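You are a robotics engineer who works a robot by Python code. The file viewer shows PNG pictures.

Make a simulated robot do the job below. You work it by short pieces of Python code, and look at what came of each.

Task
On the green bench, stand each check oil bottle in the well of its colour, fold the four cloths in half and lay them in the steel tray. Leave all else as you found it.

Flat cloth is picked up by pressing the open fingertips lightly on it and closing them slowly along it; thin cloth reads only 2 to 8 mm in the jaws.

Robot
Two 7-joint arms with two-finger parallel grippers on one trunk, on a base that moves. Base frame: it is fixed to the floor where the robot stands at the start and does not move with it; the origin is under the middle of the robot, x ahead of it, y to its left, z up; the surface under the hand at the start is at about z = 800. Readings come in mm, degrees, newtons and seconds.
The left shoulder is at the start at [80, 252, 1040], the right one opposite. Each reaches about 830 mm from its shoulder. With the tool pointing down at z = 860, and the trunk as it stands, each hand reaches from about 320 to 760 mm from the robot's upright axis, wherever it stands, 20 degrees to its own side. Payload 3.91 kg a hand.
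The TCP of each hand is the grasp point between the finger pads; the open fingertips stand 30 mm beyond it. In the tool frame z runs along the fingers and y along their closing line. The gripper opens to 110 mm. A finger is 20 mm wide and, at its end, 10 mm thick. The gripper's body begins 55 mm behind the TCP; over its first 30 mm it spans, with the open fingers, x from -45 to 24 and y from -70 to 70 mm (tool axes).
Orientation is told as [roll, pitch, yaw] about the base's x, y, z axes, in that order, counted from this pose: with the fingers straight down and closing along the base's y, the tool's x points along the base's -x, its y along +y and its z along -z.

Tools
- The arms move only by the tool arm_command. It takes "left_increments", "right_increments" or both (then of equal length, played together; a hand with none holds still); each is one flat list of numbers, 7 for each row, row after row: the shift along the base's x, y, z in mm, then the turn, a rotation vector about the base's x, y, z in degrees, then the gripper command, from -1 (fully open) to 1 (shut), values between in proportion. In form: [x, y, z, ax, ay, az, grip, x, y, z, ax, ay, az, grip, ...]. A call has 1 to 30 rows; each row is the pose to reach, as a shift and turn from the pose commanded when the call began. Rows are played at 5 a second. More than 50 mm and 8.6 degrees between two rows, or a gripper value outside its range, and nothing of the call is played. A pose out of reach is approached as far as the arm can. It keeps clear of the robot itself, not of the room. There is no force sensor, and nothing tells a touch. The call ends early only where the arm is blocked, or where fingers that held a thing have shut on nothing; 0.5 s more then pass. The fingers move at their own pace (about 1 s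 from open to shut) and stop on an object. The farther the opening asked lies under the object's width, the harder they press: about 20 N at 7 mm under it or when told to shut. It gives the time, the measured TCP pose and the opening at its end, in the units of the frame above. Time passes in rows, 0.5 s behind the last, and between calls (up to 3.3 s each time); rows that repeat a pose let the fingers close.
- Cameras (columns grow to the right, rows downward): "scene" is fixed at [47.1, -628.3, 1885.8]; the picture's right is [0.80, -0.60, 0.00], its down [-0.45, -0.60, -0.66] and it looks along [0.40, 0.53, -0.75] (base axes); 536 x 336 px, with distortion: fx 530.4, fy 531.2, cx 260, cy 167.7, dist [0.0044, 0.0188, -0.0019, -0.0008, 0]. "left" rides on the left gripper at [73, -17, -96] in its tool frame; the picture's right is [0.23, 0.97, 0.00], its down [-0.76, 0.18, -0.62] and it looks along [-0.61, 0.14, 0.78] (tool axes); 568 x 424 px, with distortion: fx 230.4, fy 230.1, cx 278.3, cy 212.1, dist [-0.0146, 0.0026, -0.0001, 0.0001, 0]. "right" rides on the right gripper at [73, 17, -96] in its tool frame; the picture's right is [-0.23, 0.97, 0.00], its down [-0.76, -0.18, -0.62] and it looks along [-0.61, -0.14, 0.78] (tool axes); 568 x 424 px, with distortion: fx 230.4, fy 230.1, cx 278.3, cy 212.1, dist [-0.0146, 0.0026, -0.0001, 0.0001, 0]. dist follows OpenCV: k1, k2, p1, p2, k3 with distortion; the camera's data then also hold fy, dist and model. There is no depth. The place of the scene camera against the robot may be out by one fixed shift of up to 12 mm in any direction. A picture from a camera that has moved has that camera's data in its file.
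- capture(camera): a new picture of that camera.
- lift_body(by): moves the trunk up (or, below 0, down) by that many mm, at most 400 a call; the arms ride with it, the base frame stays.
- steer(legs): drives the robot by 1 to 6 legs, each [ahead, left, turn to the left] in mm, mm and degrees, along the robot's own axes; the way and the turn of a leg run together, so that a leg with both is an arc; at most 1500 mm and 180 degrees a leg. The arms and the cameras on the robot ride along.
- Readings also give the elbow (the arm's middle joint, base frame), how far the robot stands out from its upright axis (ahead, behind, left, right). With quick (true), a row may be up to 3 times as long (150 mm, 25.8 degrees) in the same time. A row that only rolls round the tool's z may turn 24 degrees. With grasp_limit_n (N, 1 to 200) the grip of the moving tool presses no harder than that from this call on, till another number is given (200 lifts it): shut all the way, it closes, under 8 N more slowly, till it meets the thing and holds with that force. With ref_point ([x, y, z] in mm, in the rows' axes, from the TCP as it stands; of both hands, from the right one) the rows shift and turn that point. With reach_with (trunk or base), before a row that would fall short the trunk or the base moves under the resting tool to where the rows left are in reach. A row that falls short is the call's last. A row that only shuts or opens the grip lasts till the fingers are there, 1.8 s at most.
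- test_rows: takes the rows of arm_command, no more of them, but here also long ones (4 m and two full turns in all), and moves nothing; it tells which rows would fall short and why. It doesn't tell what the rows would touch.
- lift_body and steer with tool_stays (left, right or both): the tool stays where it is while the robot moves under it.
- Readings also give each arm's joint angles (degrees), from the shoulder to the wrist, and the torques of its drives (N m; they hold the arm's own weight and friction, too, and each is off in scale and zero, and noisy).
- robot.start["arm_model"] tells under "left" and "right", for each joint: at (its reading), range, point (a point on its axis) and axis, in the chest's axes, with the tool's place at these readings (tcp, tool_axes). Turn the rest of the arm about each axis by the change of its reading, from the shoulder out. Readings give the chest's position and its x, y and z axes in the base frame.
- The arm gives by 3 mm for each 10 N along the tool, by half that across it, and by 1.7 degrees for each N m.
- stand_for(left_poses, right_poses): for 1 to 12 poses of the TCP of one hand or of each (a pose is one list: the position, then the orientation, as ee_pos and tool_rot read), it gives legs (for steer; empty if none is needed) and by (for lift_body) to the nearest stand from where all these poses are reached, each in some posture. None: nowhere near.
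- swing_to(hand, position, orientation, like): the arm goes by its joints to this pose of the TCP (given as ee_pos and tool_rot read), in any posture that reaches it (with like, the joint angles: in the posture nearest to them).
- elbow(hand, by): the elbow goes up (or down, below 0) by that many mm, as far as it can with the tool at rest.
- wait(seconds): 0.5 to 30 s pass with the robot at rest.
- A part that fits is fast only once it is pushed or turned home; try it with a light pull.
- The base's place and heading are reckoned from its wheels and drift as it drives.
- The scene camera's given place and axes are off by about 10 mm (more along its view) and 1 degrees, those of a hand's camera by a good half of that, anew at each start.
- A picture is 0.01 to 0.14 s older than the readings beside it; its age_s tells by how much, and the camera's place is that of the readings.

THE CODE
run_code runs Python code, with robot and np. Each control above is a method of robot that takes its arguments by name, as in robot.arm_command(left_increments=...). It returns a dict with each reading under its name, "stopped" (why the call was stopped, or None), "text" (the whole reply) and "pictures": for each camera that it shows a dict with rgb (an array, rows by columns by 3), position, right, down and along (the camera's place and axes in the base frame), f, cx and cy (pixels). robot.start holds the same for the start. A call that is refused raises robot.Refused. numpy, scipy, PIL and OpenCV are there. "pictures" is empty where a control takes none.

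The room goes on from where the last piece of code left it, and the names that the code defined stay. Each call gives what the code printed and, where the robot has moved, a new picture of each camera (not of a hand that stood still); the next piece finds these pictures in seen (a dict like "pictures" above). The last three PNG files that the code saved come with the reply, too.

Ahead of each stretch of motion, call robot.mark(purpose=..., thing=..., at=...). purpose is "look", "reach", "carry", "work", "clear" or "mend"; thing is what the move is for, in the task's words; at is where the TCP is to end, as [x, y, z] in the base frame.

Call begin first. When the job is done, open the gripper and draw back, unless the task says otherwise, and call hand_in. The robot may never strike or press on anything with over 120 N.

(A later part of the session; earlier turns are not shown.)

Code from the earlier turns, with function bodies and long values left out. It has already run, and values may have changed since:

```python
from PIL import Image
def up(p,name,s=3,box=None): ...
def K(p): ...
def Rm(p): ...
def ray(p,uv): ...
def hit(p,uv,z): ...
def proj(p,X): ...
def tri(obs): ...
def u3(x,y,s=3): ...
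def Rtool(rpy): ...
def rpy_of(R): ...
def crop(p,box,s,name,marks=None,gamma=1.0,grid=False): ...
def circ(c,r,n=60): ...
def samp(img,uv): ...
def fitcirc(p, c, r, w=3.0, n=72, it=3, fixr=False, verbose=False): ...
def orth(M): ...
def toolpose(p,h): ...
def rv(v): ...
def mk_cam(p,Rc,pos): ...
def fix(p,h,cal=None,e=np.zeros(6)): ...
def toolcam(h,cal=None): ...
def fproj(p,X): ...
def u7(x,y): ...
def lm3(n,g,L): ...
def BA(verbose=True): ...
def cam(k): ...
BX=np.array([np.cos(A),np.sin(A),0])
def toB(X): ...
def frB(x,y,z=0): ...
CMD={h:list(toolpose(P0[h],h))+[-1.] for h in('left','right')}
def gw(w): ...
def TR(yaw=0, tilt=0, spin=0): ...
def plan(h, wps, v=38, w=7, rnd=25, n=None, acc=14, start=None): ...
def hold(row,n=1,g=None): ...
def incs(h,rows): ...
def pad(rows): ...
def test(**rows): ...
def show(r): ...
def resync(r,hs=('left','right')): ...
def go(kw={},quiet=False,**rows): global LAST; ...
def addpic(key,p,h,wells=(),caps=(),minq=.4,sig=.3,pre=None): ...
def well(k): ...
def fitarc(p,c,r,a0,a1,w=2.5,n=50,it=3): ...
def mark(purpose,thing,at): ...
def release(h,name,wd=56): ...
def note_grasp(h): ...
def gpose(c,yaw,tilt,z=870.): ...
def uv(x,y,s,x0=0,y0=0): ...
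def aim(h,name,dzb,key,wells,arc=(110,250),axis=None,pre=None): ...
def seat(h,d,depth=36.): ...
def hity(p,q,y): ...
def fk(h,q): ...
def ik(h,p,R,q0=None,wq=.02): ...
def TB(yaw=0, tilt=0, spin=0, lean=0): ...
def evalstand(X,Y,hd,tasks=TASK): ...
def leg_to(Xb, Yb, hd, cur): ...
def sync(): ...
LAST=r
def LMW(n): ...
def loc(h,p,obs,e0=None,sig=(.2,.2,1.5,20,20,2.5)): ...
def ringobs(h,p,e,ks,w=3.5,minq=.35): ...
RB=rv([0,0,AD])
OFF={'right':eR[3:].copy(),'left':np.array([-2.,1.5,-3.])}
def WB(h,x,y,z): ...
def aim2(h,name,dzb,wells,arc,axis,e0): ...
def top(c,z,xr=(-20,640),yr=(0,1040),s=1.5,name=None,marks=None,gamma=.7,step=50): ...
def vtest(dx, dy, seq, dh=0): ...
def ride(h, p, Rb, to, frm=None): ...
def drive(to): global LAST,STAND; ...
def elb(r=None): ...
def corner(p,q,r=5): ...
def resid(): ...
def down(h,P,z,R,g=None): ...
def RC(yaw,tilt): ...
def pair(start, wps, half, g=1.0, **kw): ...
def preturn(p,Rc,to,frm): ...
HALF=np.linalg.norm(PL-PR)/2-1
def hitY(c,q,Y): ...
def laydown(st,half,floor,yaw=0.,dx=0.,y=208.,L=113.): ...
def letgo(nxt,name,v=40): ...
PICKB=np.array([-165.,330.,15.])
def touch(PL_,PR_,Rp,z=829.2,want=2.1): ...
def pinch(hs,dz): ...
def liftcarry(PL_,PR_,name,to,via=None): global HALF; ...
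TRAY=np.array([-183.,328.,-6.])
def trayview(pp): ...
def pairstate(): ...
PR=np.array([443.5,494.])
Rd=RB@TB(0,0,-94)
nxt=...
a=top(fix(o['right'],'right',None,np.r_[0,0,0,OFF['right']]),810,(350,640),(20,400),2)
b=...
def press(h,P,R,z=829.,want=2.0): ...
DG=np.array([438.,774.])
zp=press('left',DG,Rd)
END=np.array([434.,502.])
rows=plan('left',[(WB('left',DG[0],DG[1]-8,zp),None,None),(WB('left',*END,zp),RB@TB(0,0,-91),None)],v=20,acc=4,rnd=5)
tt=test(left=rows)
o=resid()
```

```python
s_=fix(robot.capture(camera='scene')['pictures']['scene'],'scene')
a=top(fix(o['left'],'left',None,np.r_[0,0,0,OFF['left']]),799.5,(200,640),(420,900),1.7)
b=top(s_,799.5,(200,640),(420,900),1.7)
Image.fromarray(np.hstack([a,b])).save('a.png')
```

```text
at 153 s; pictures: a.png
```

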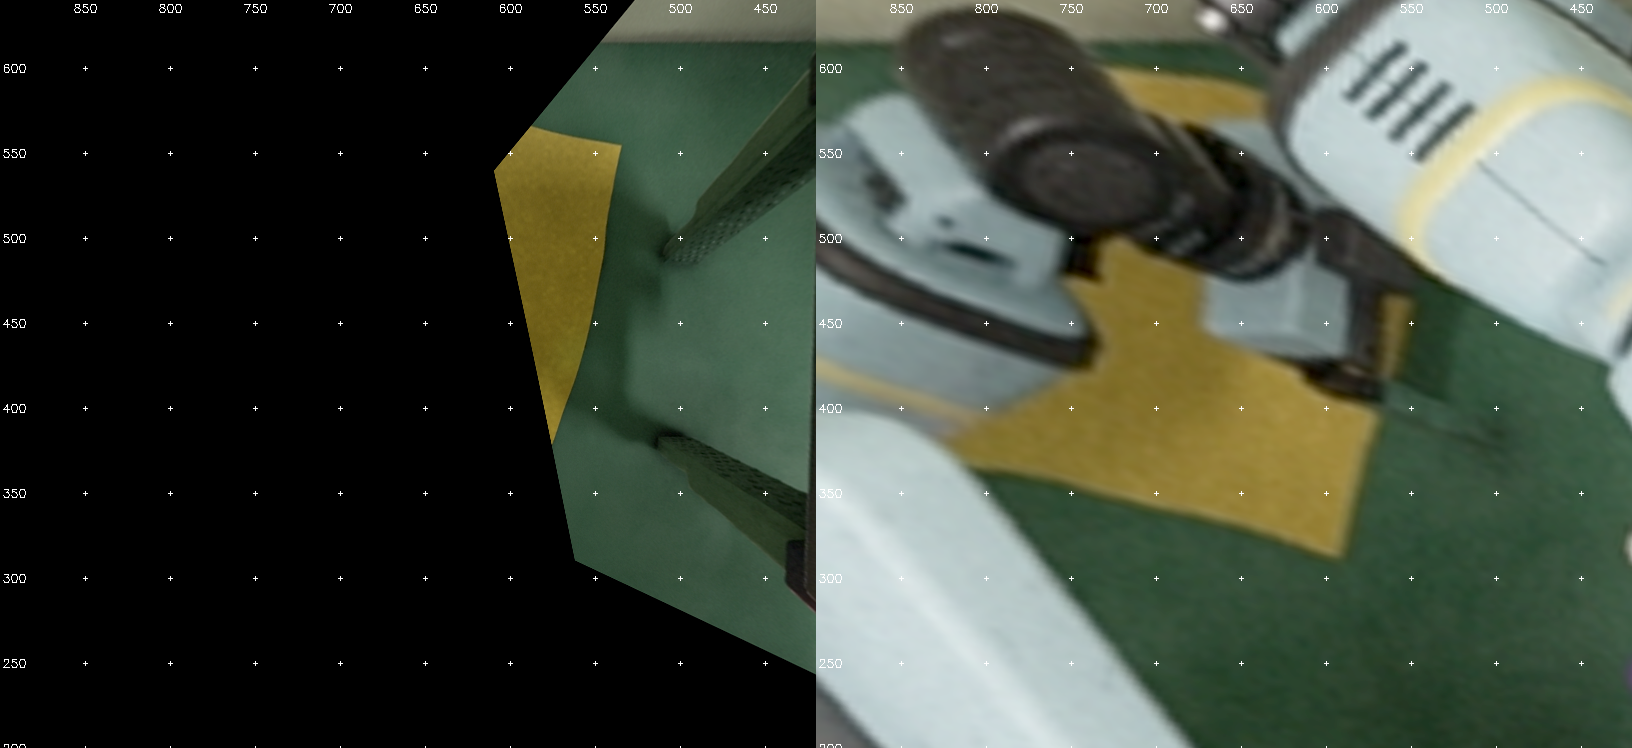

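```python
PICKY=np.array([-165.,480.,8.]);PR=np.array([438.5,580.]);PL=np.array([483.,782.]);SP=-102.6
evalstand(*PICKY,tasks=[('L','left',(*PL,945),TB(0,0,SP)),('R','right',(*PR,945),TB(0,0,SP)),('L','left',(*PL,829),TB(0,0,SP)),('R','right',(*PR,829),TB(0,0,SP))])
tl,Rl=ride('left',(*PL,940),TB(0,0,SP),PICKY);tr,Rr=ride('right',(*PR,940),TB(0,0,SP),PICKY);print(toB(tl),toB(tr))
p0=CMD['left'][0].copy()
ll=plan('left',[(p0+[0,0,45],None,None),(tl,Rl,gw(46))],v=38,acc=12);rr=plan('right',[(tr,Rr,gw(46))],n=len(ll))
tt=test(right=rr,left=ll);print(len(ll),tt);assert 'every row' in tt
```

```text
stand -165.0 480.0 8.0
  L          err  0.0 d 612 elbow [ 191.  858. 1070.] q [ 127.   18.  -77.   46.   83. -103.  -82.]
  R          err  0.0 d 601 elbow [ 270.  326. 1085.] q [131.  -2. -84.  52. -88.  99. -15.]
  L          err  0.0 d 605 elbow [ 187.  868. 1007.] q [116.  19. -77.  50.  78. -93. -81.]
  R          err  0.0 d 594 elbow [ 274.  319. 1015.] q [118.  -0. -85.  55. -97.  92. -14.]
[520. 465. 944.] [426.8 283.  938.3]
8 every row is in reach
at 153 s; pictures: scene
```

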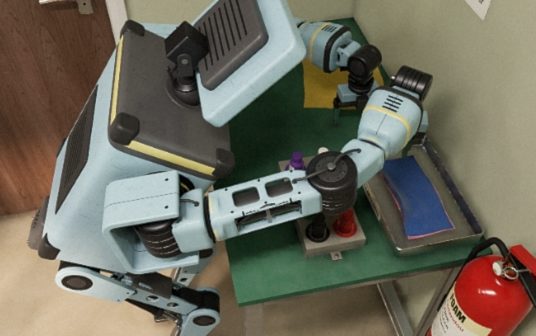

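```python
mark('reach','yellow cloth',WB('right',*PR,830))
go({},True,right=rr,left=ll)
pp=drive(PICKY);elb()
Image.fromarray(np.hstack([top(fix(pp[h],h,None,np.r_[0,0,0,OFF[h]]),799.5,(280,640),(480,900),2,marks=[PR,PL]) for h in('left','right')])).save('a.png')
```

```text
leg [22.4, 152.7, 13.85] stand [-166.   479.6    7.7] None out [740.0, 320.0, 400.0, 310.0]
left elbow (bench) [ 192.3  865.4 1071. ]
at 158 s; pictures: scene, right, left, a.png
```

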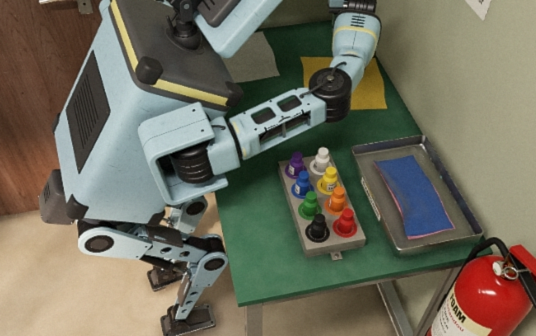

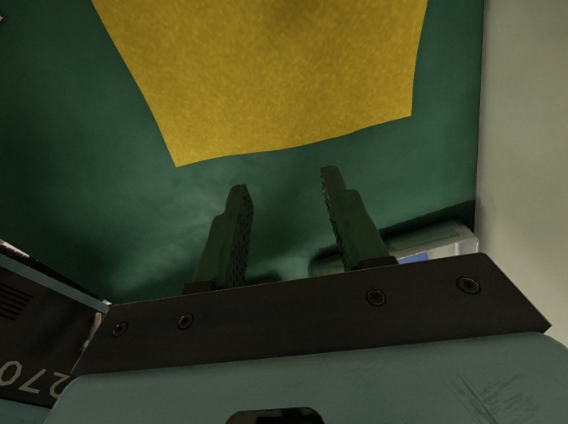

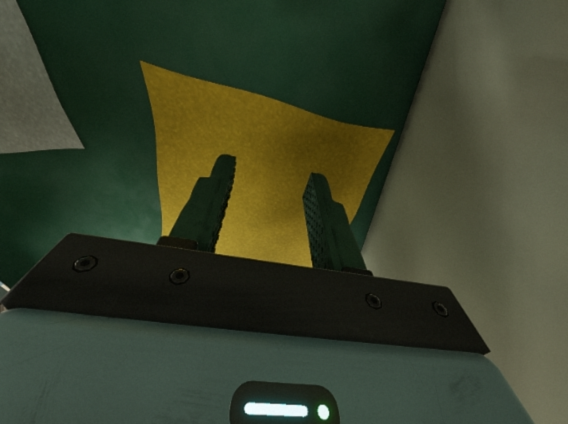

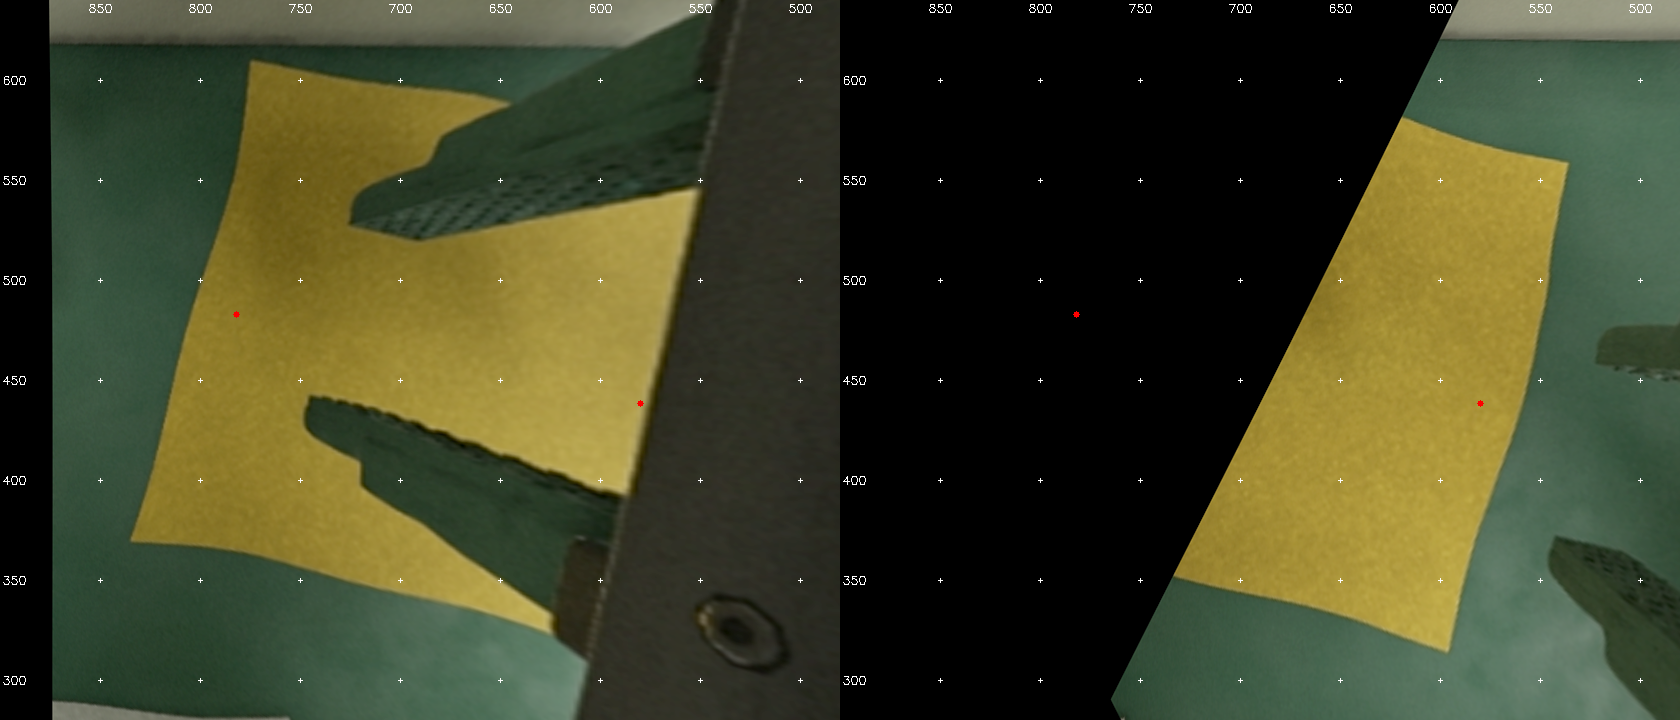

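```python
PL=np.array([484.5,780.6]);PR=np.array([440.2,582.6]);Rp=RB@TB(0,0,-103)
dz,o=touch(PL,PR,Rp);print(dz);elb()
mark('work','yellow cloth',CMD['right'][0])
r=pinch(('left','right'),dz);o=resid()
Image.fromarray(np.vstack([crop(o[h],(30,40,520,290),2.5,None,None,.6) for h in('left','right')])).save('a.png')
```

```text
every row is in reach
left off aim (bench) [0.1 0.3 1.6] tcp [484.6 780.9 830.8] w 44.9 tq [19.63, 0.76, 5.84, 0.82, 0.06, 0.13, -0.07]
right off aim (bench) [-0.2  0.   2.4] tcp [440.  582.6 831.6] w 45.5 tq [18.09, 0.17, 5.49, 2.27, 0.23, -0.28, -0.04]
{'left': np.float64(-0.5197222920560081), 'right': np.float64(0.2651708472284553)}
left elbow (bench) [ 189.8  873.1 1011.1]
left off aim (bench) [-0.2 -0.4  1.9] tcp [484.3 780.2 830.5] w 2.2 tq [19.93, 0.38, 5.55, 0.66, 0.09, 0.03, -0.03]
right off aim (bench) [-0.6  0.   1.9] tcp [439.6 582.6 831.4] w 2.7 tq [19.12, -0.16, 6.1, 1.79, 0.12, -0.15, -0.06]
at 167 s; pictures: scene, right, left, a.png
```

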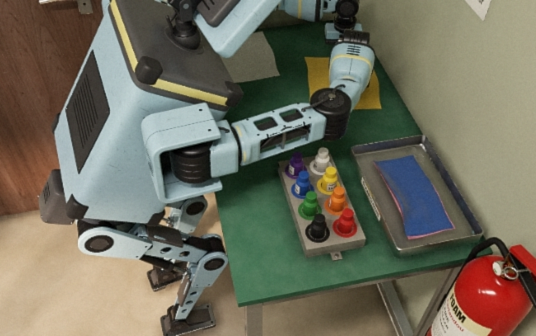

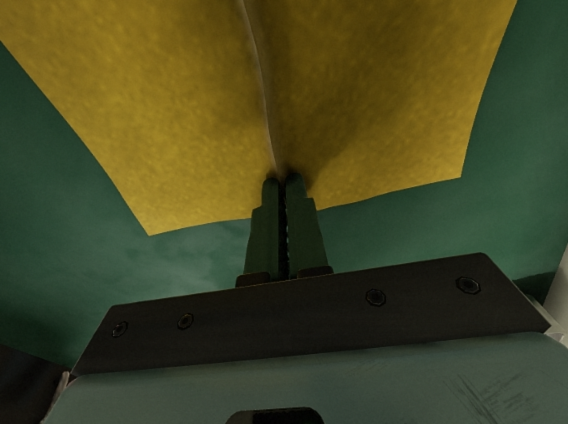

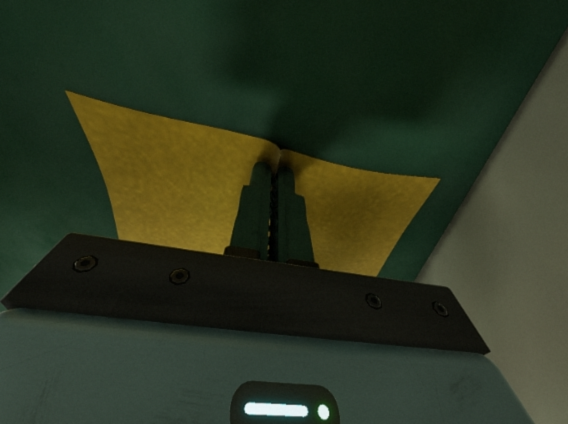

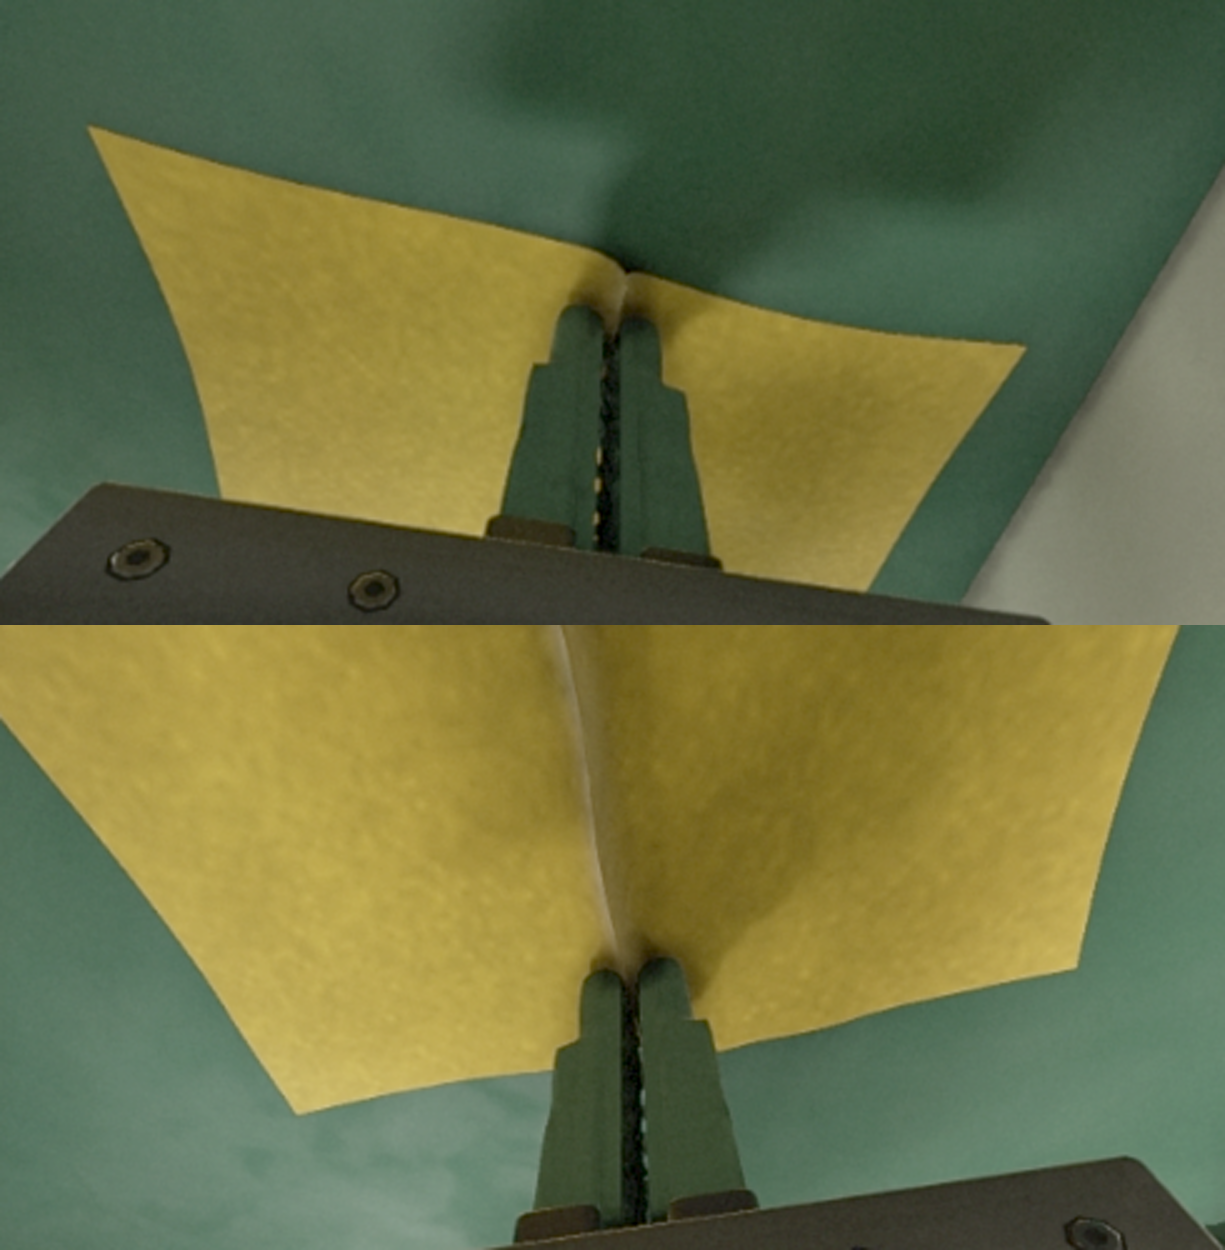

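```python
liftcarry(PL,PR,'yellow cloth',TRAY)
mark('carry','yellow cloth',WB('right',440,107,848))
pp=drive(TRAY);print(LAST['left_gripper_width'],LAST['right_gripper_width'])
trayview(pp)
```

```text
18 every row is in reach [array([-0.6, -0.8,  4.7]), array([0.6, 0.8, 3.9])]
2.2 2.1
leg [-19.2, -151.7, -13.65] stand [-180.4  328.6   -5.8] None out [720.0, 320.0, 340.0, 440.0]
2.2 2.1
left tip [500.3 315.3 972. ]
right tip [501.7 114.7 972.4]
at 173 s; pictures: scene, right, left, a.png
```

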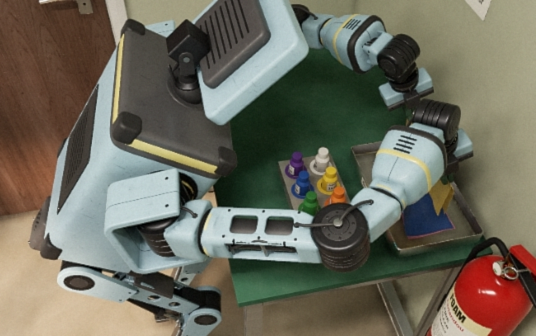

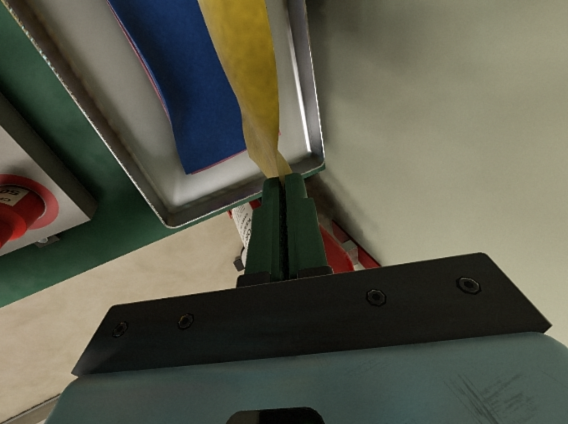

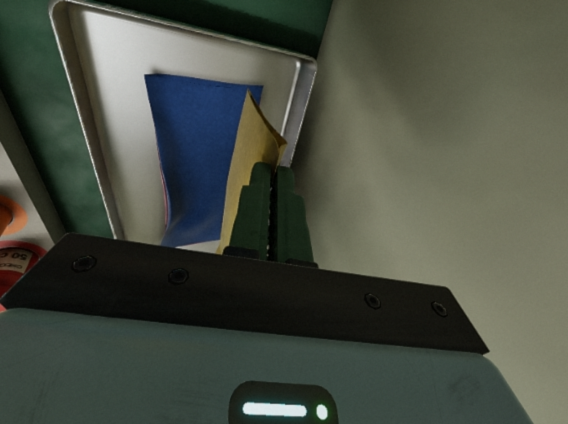

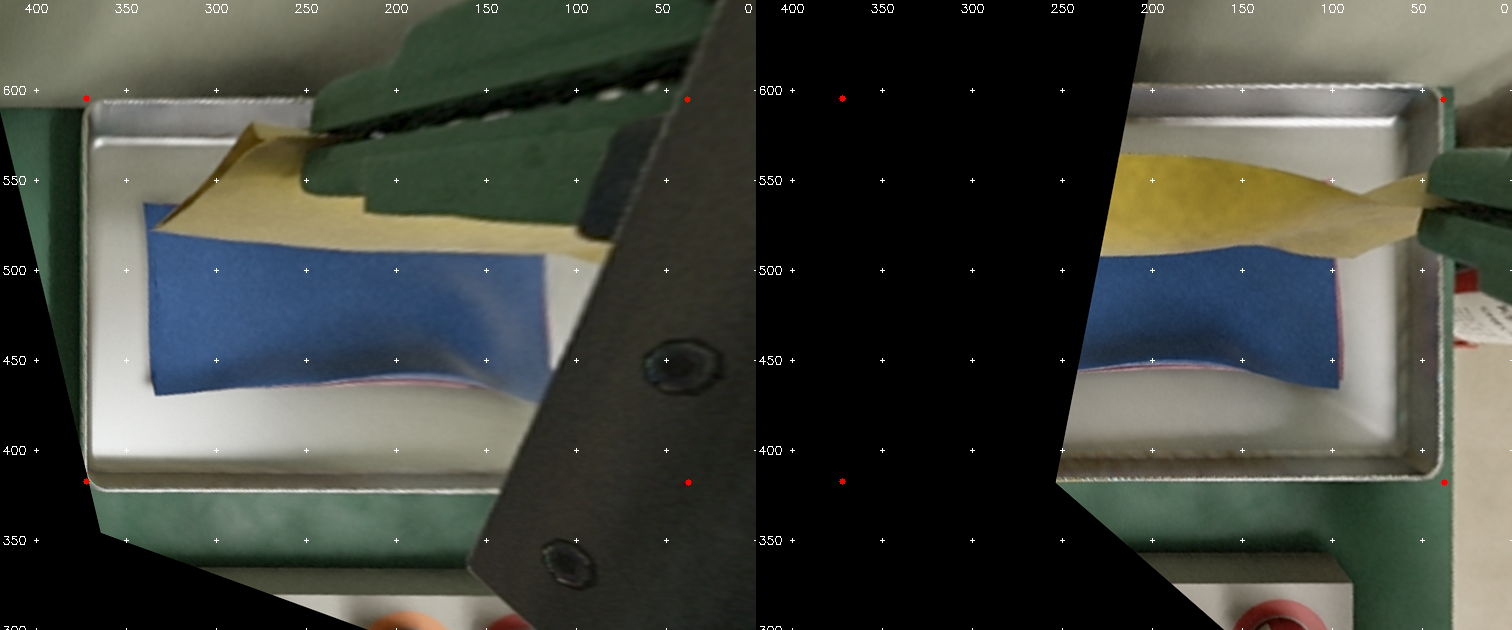

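```python
def hitX(c,q,X):
    o_,d_=ray(c,q);return toB(o_+d_*(X-toB(o_)[0])/(d_@BX))
s0=cam('s0')
for n,q,X in[('blue ridge top',(292,440),446),('blue ridge top',(292,440),452),('blue low edge',(284,455),444),('pink low edge',(278,462),441),('blue corner',(338,630),430),('pink corner',(340,646),433)]:
    print(n,hitX(s0,uv(*q,5,340,110),X))
Image.fromarray(np.hstack([crop(pp['left'],(120,55,300,260),5,None,None,.55),crop(pp['right'],(95,0,275,205),5,None,None,.55)])).save('a.png')
```

```text
blue ridge top [446.  187.1 825.3]
blue ridge top [452.  195.7 813.1]
blue low edge [444.  187.  813.8]
pink low edge [441.  185.8 810.3]
blue corner [430.   82.7 811.5]
pink corner [433.   81.  799.3]
at 173 s; pictures: a.png
```

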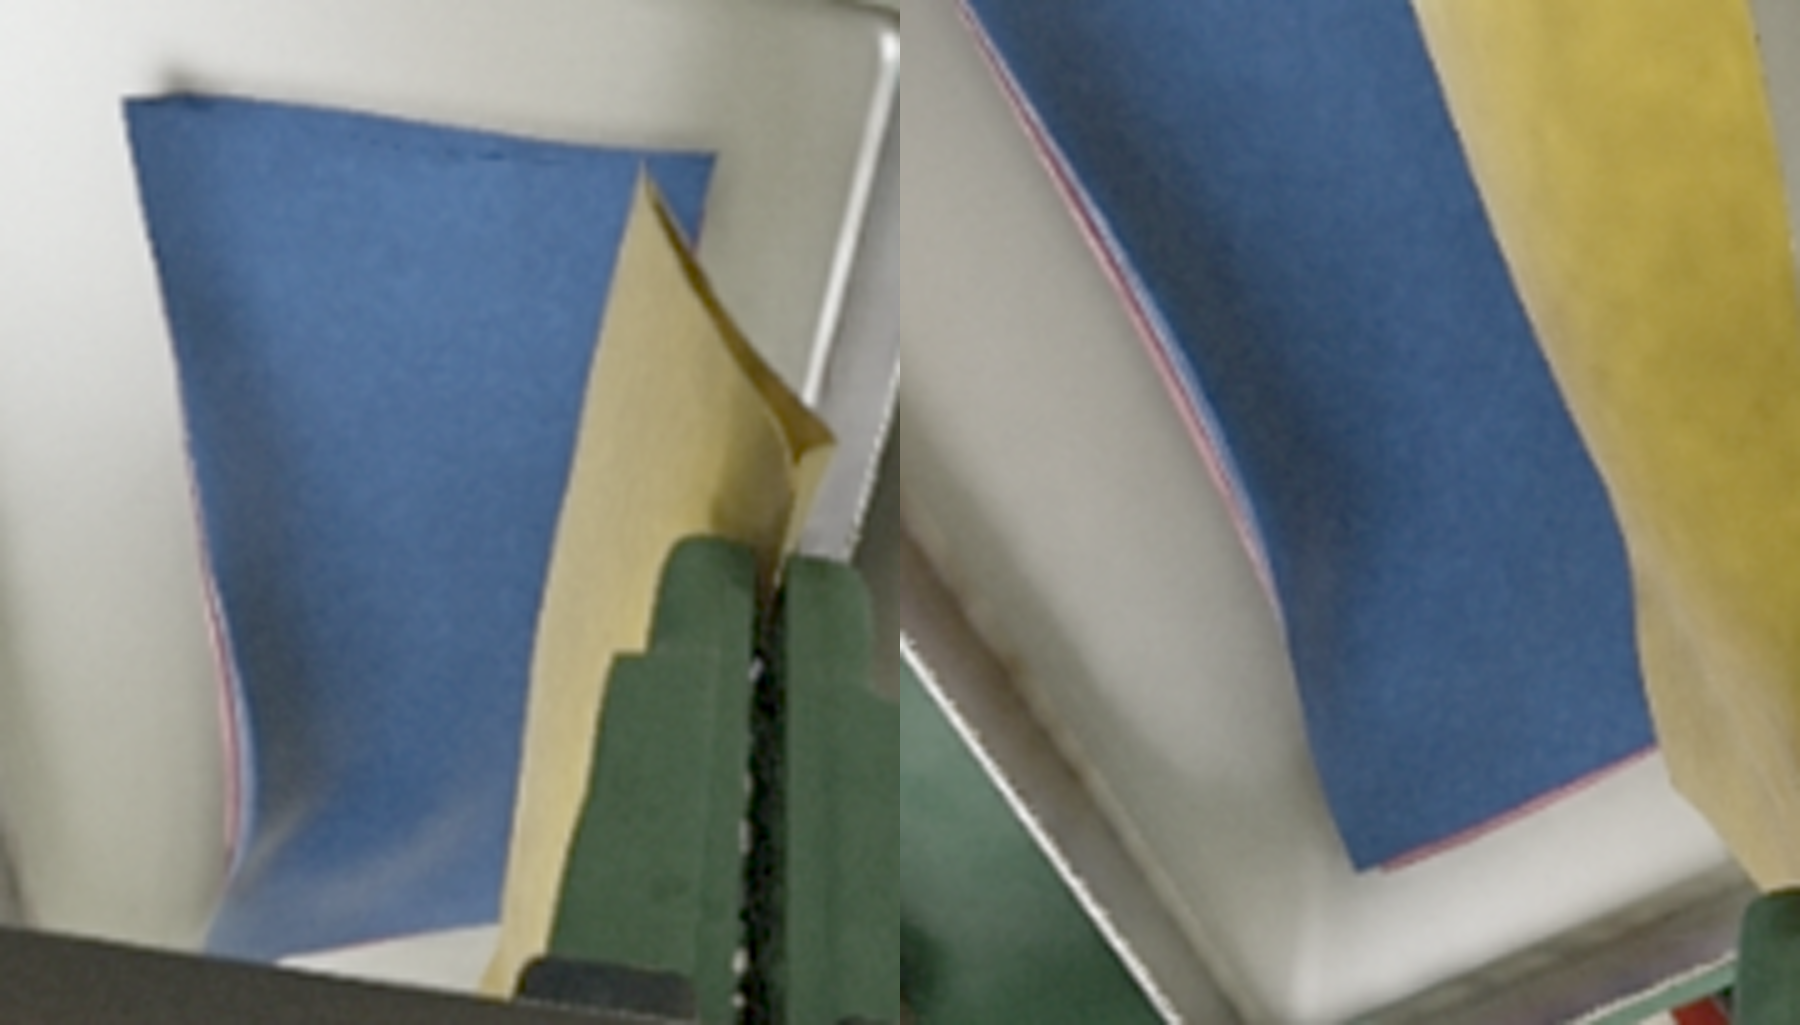

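```python
rows=laydown(pairstate(),HALF+.4,813,yaw=1.5,dx=-9,y=209)
print([ (rows[h][0][0]-CMD[h][0]) for h in rows])
tt=test(**rows);print(len(rows['left']),tt);assert 'every row' in tt
r=go({},True,**rows);o=resid()
Image.fromarray(np.vstack([crop(o[h],(60,0,568,290),2.5,None,None,.7) for h in('left','right')])).save('a.png')
```

```text
[array([ 1.7, -0.8, -1.1]), array([ 1.5, -1.7, -1.5])]
17 every row is in reach
left off aim (bench) [-0.2 -0.5 -0.3] tcp [431.  309.2 851.3] w 2.2 tq [20.08, 0.8, 8.2, 0.19, -0.12, 0.01, -0.12]
right off aim (bench) [ 0.3 -0.5 -0.2] tcp [436.7 107.5 851.3] w 2.1 tq [19.61, -0.44, 8.43, 1.61, 0.06, -0.2, -0.03]
at 177 s; pictures: scene, right, left, a.png
```

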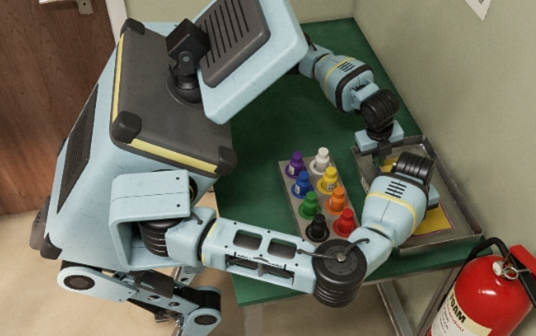

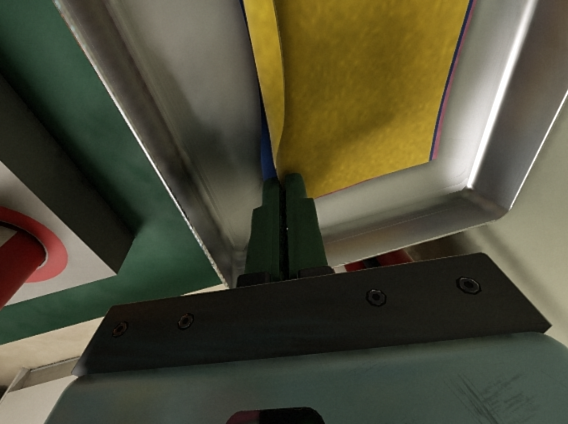

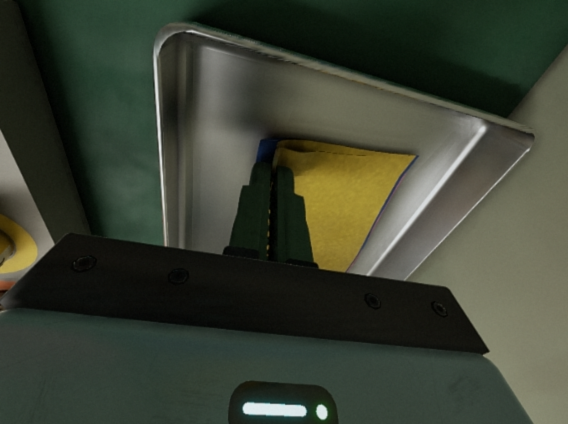

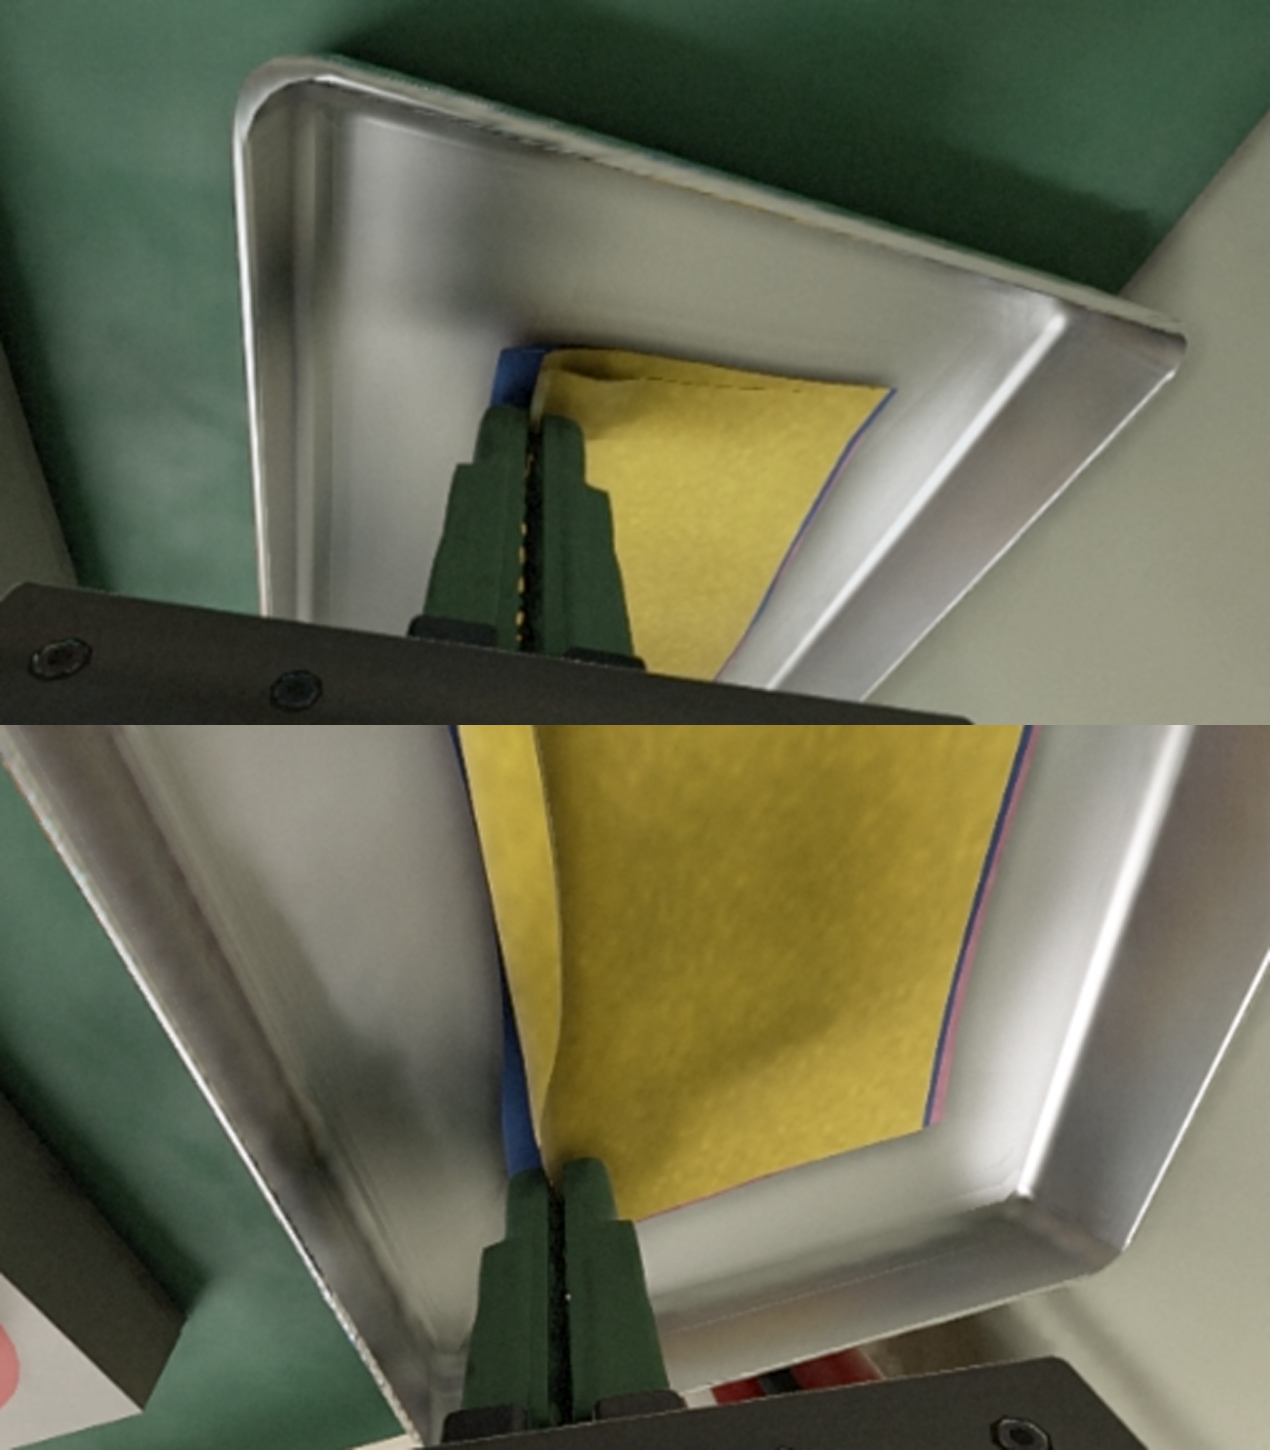

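```python
def letgo2(nxt,name,v=44):
    c,Rc=pairstate();yaw=1.5
    a=pair((c,RC(yaw,10)),[(c+[-2,0,1],RC(yaw,24))],HALF+.4,n=3,w=6)
    rows={}
    for h in('left','right'):
        p0,R_,_=a[h][-1];b=[(p0+[0,0,2],R_,gw(14)),(p0+[0,0,6],R_,gw(28)),(p0+[0,0,11],R_,gw(40))]
        rows[h]=a[h]+b+plan(h,[(p0+[0,0,62]-4*BX,None,None)]+nxt[h],start=b[-1],v=v,acc=9,rnd=25)
    tt=test(**rows);print(len(rows['left']),len(rows['right']),tt);assert 'every row' in tt
    mark('clear',name,rows['right'][-1][0]);return go({},True,**rows)
DG=np.array([153.,793.]);Rd=RB@TB(0,0,-90)
nxt={'right':[(WB('right',410,200,950),RB@TB(0,0,-105),gw(46))],
     'left':[(WB('left',410,410,935),RB@TB(0,8,-90),gw(56)),(WB('left',DG[0]+20,DG[1]-25,900),Rd,gw(100)),(WB('left',*DG,862),Rd,gw(100))]}
r=letgo2(nxt,'yellow cloth');elb();o=resid()
a=top(fix(o['right'],'right',None,np.r_[0,0,0,OFF['right']]),815,(350,640),(20,400),2)
b=top(fix(o['left'],'left',None,np.r_[0,0,0,OFF['left']]),799.5,(10,300),(650,1000),2,marks=[DG+[55,0],DG-[55,0]])
Image.fromarray(np.hstack([b,a])).save('a.png')
sY=robot.capture(camera='scene')['pictures']['scene'];crop(sY,(340,110,536,290),5,'b.png',None,.7,True)
```

```text
26 17 every row is in reach
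left elbow (bench) [-134.6  906.1 1057.1]
left off aim (bench) [-0.1  0.2 -0.1] tcp [152.9 793.2 861.9] w 98.6 tq [2.16, 3.47, 8.49, -0.26, 0.03, -0.03, -0.09]
right off aim (bench) [-0.  -0.2 -0.5] tcp [410.  199.8 949.5] w 45.5 tq [20.75, -0.08, 7.96, 1.23, 0.17, -0.07, -0.1]
at 183 s; pictures: scene, right, left, a.png, b.png
```

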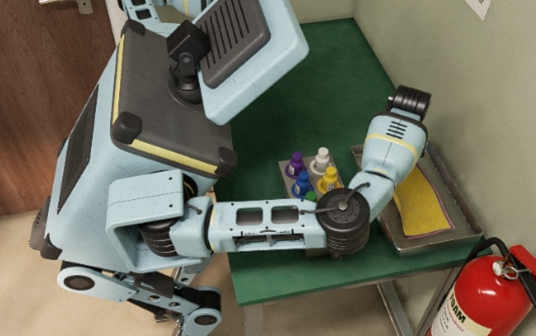

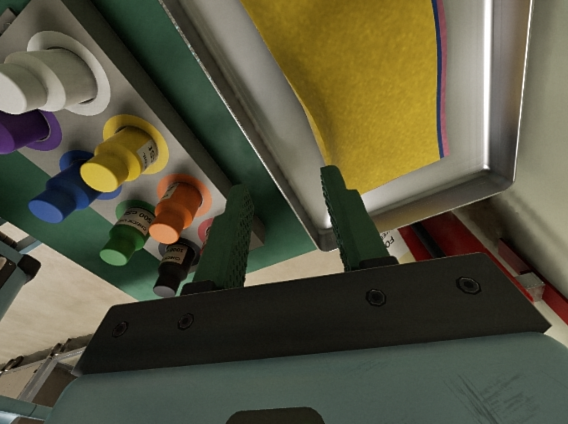

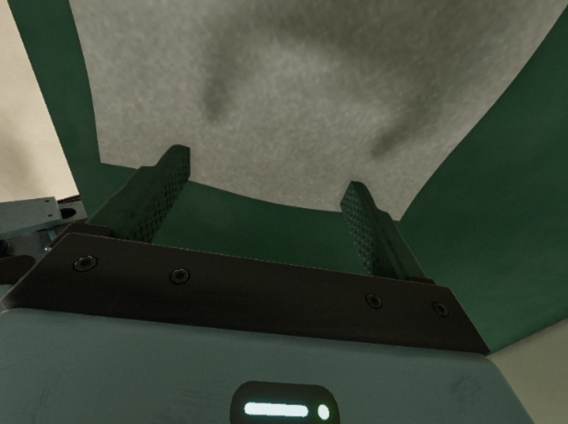

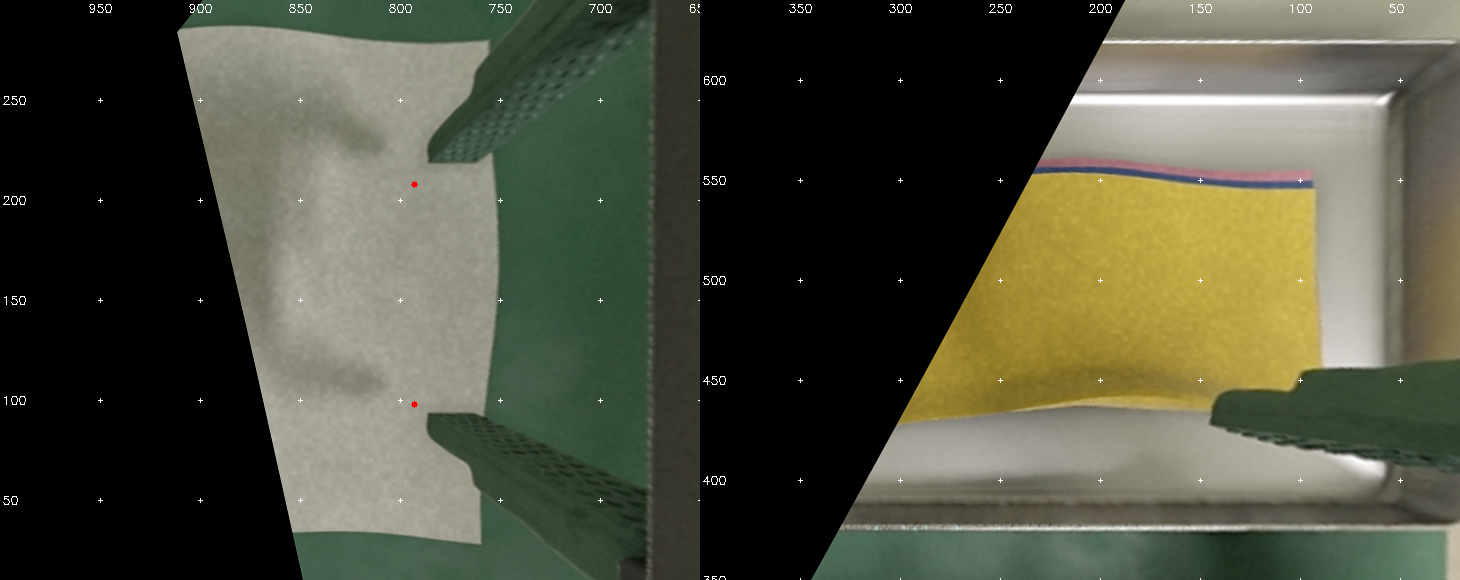

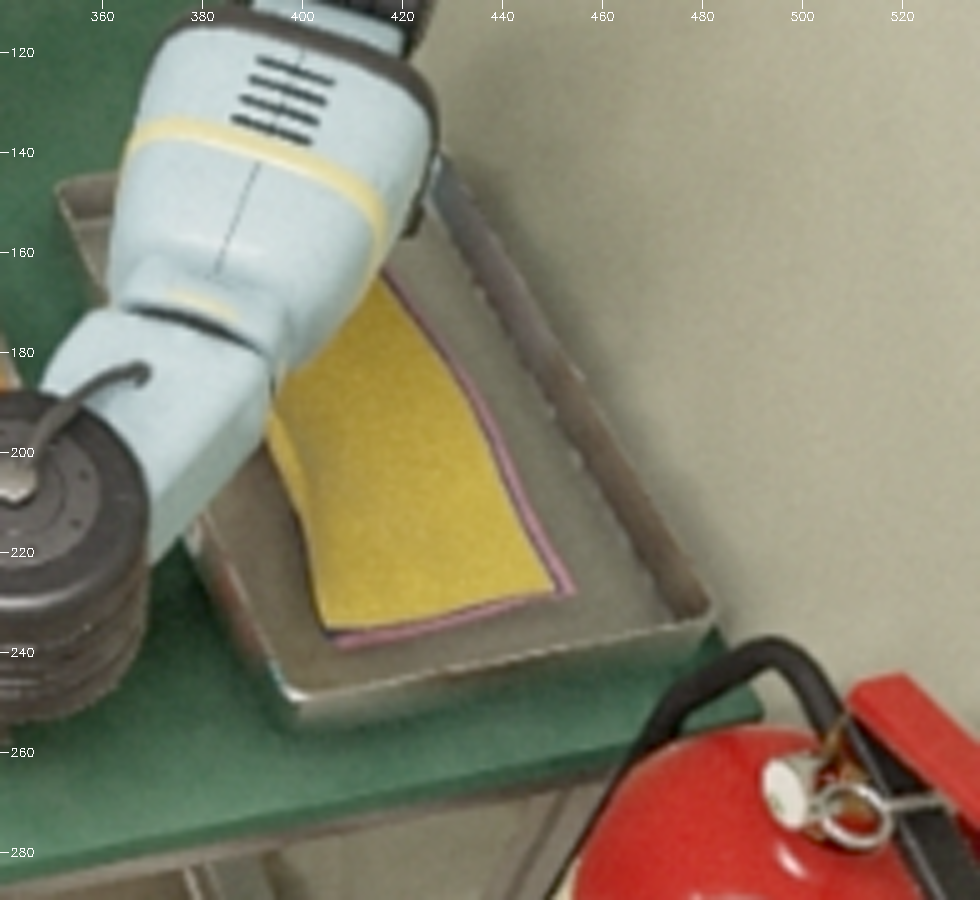

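```python
DG=np.array([154.,798.]);END=np.array([222.,505.])
chk=plan('left',[(WB('left',*DG,829),Rd,None),(WB('left',*END,829),None,None)],v=20,acc=4,rnd=5)
tt=test(left=chk);print(len(chk),tt);assert 'every row' in tt
mark('reach','white cloth',WB('left',*DG,829))
zp=press('left',DG,Rd,z=828.6,want=2.8);elb()
rows=plan('left',[(WB('left',DG[0]+1,DG[1]-8,zp),None,None),(WB('left',*END,zp),None,None)],v=20,acc=4,rnd=5)
mark('carry','white cloth',rows[-1][0])
r=go({},True,left=rows);o=resid();elb()
s_=fix(robot.capture(camera='scene')['pictures']['scene'],'scene')
a=top(fix(o['left'],'left',None,np.r_[0,0,0,OFF['left']]),799.5,(0,440),(380,860),1.7)
b=top(s_,799.5,(0,440),(380,860),1.7)
Image.fromarray(np.hstack([a,b])).save('a.png')
```

```text
22 every row is in reach
pressed by 2.2 at 828.6
left elbow (bench) [-134.7  906.2 1056. ]
left off aim (bench) [0.1 1.9 3.1] tcp [222.1 506.9 831.1] w 99.8 tq [10.51, -0.3, 5.72, 0.73, 0.04, 0.85, -0.2]
right off aim (bench) [-0.7  0.1 -0.5] tcp [409.3 200.1 949.5] w 45.5 tq [21.09, 0.34, 8.24, 1.21, 0.23, -0.01, -0.05]
left elbow (bench) [ 165.1  807.6 1014.1]
at 189 s; pictures: scene, left, a.png
```

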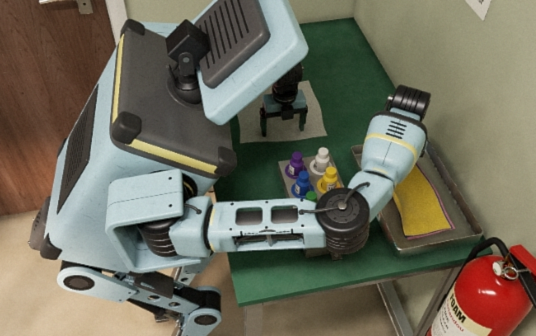

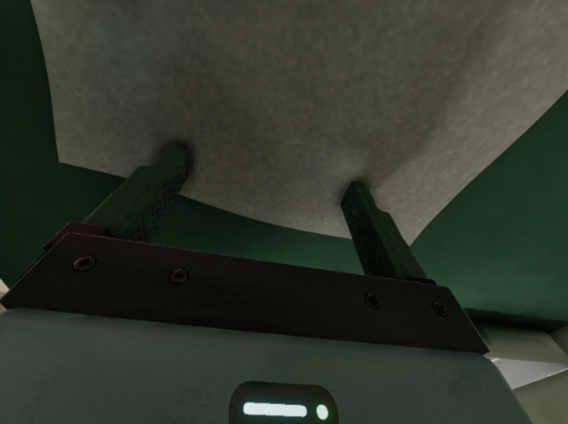

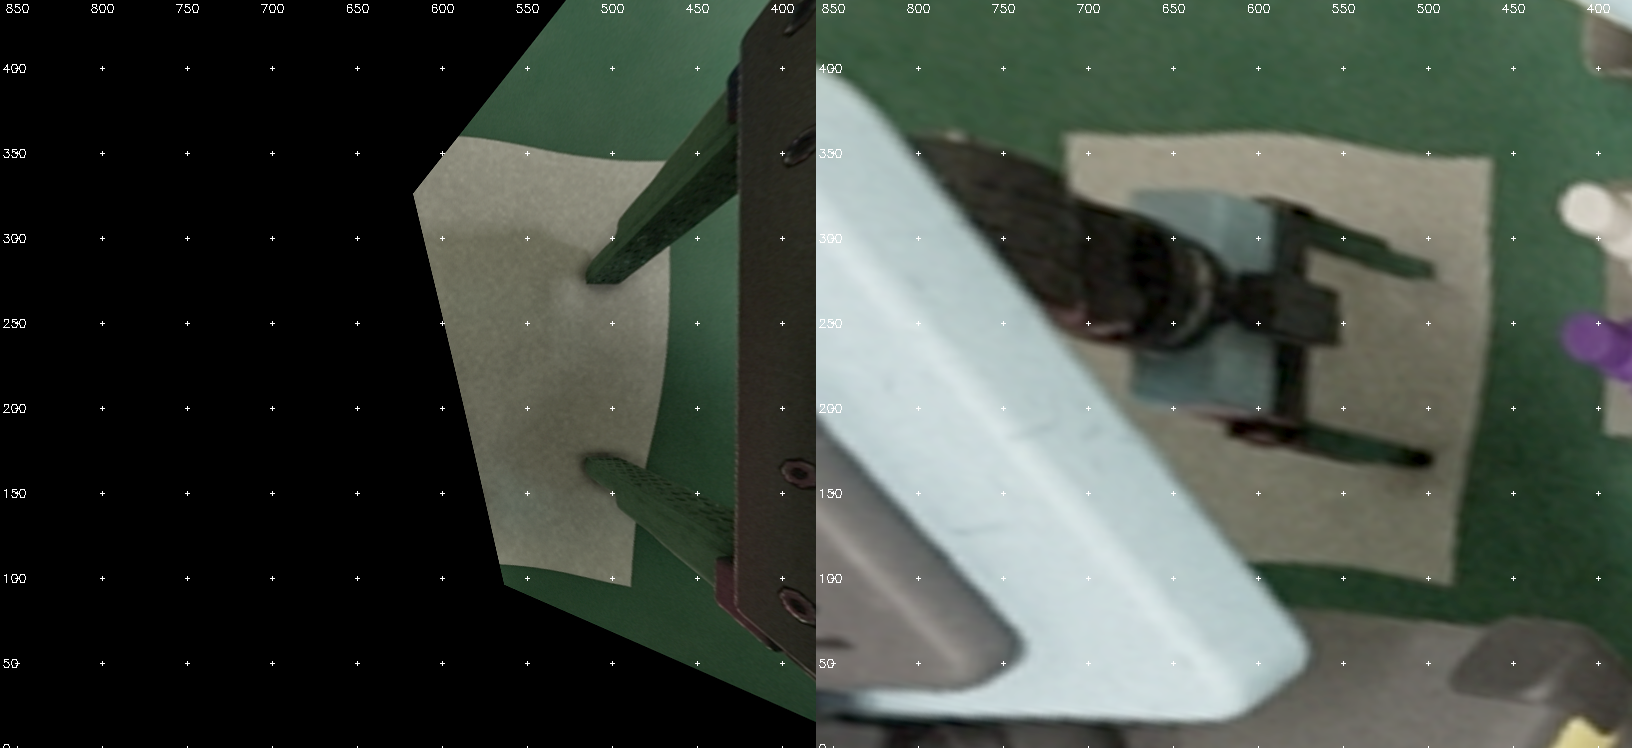

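```python
PICK=np.array([-181.,330.,15.]);PR=np.array([222.5,493.]);PL=np.array([235.,700.]);SP=-94.
evalstand(*PICK,tasks=[('L','left',(*PL,945),TB(0,0,SP)),('R','right',(*PR,945),TB(0,0,SP))])
tl,Rl=ride('left',(*PL,948),TB(0,0,SP),PICK);tr,Rr=ride('right',(*PR,948),TB(0,0,SP),PICK);print(toB(tl),toB(tr))
p0=CMD['left'][0].copy()
ll=plan('left',[(p0+[0,0,45],None,None),(tl,Rl,gw(46))],v=38,acc=12);rr=hold(CMD['right'],2)+plan('right',[(tr,Rr,gw(46))],n=len(ll)-1)
tt=test(right=rr,left=ll);print(len(ll),tt);assert 'every row' in tt
mark('reach','white cloth',WB('right',*PR,830))
go({},True,right=rr,left=ll);elb()
pp=drive(PICK);elb()
Image.fromarray(np.hstack([top(fix(pp[h],h,None,np.r_[0,0,0,OFF[h]]),799.5,(50,410),(400,820),2,marks=[PR,PL]) for h in('left','right')])).save('a.png')
```

```text
stand -181.0 330.0 15.0
  L          err  0.0 d 427 elbow [  -1.  883. 1057.] q [ 126.   50.  -76.  107.   96. -104.  -50.]
  R          err  0.0 d 474 elbow [ 281.  193. 1091.] q [132.   5. -82.  96. -81.  97.  21.]
[343.1 525.8 952. ] [256.1 340.3 946.3]
9 every row is in reach
left elbow (bench) [ 186.5  783.6 1063. ]
leg [-0.5, 1.5, 20.85] stand [-182.   326.6   15.1] None out [560.0, 320.0, 550.0, 320.0]
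left elbow (bench) [   3.5  884.6 1062.8]
at 193 s; pictures: scene, right, left, a.png
```

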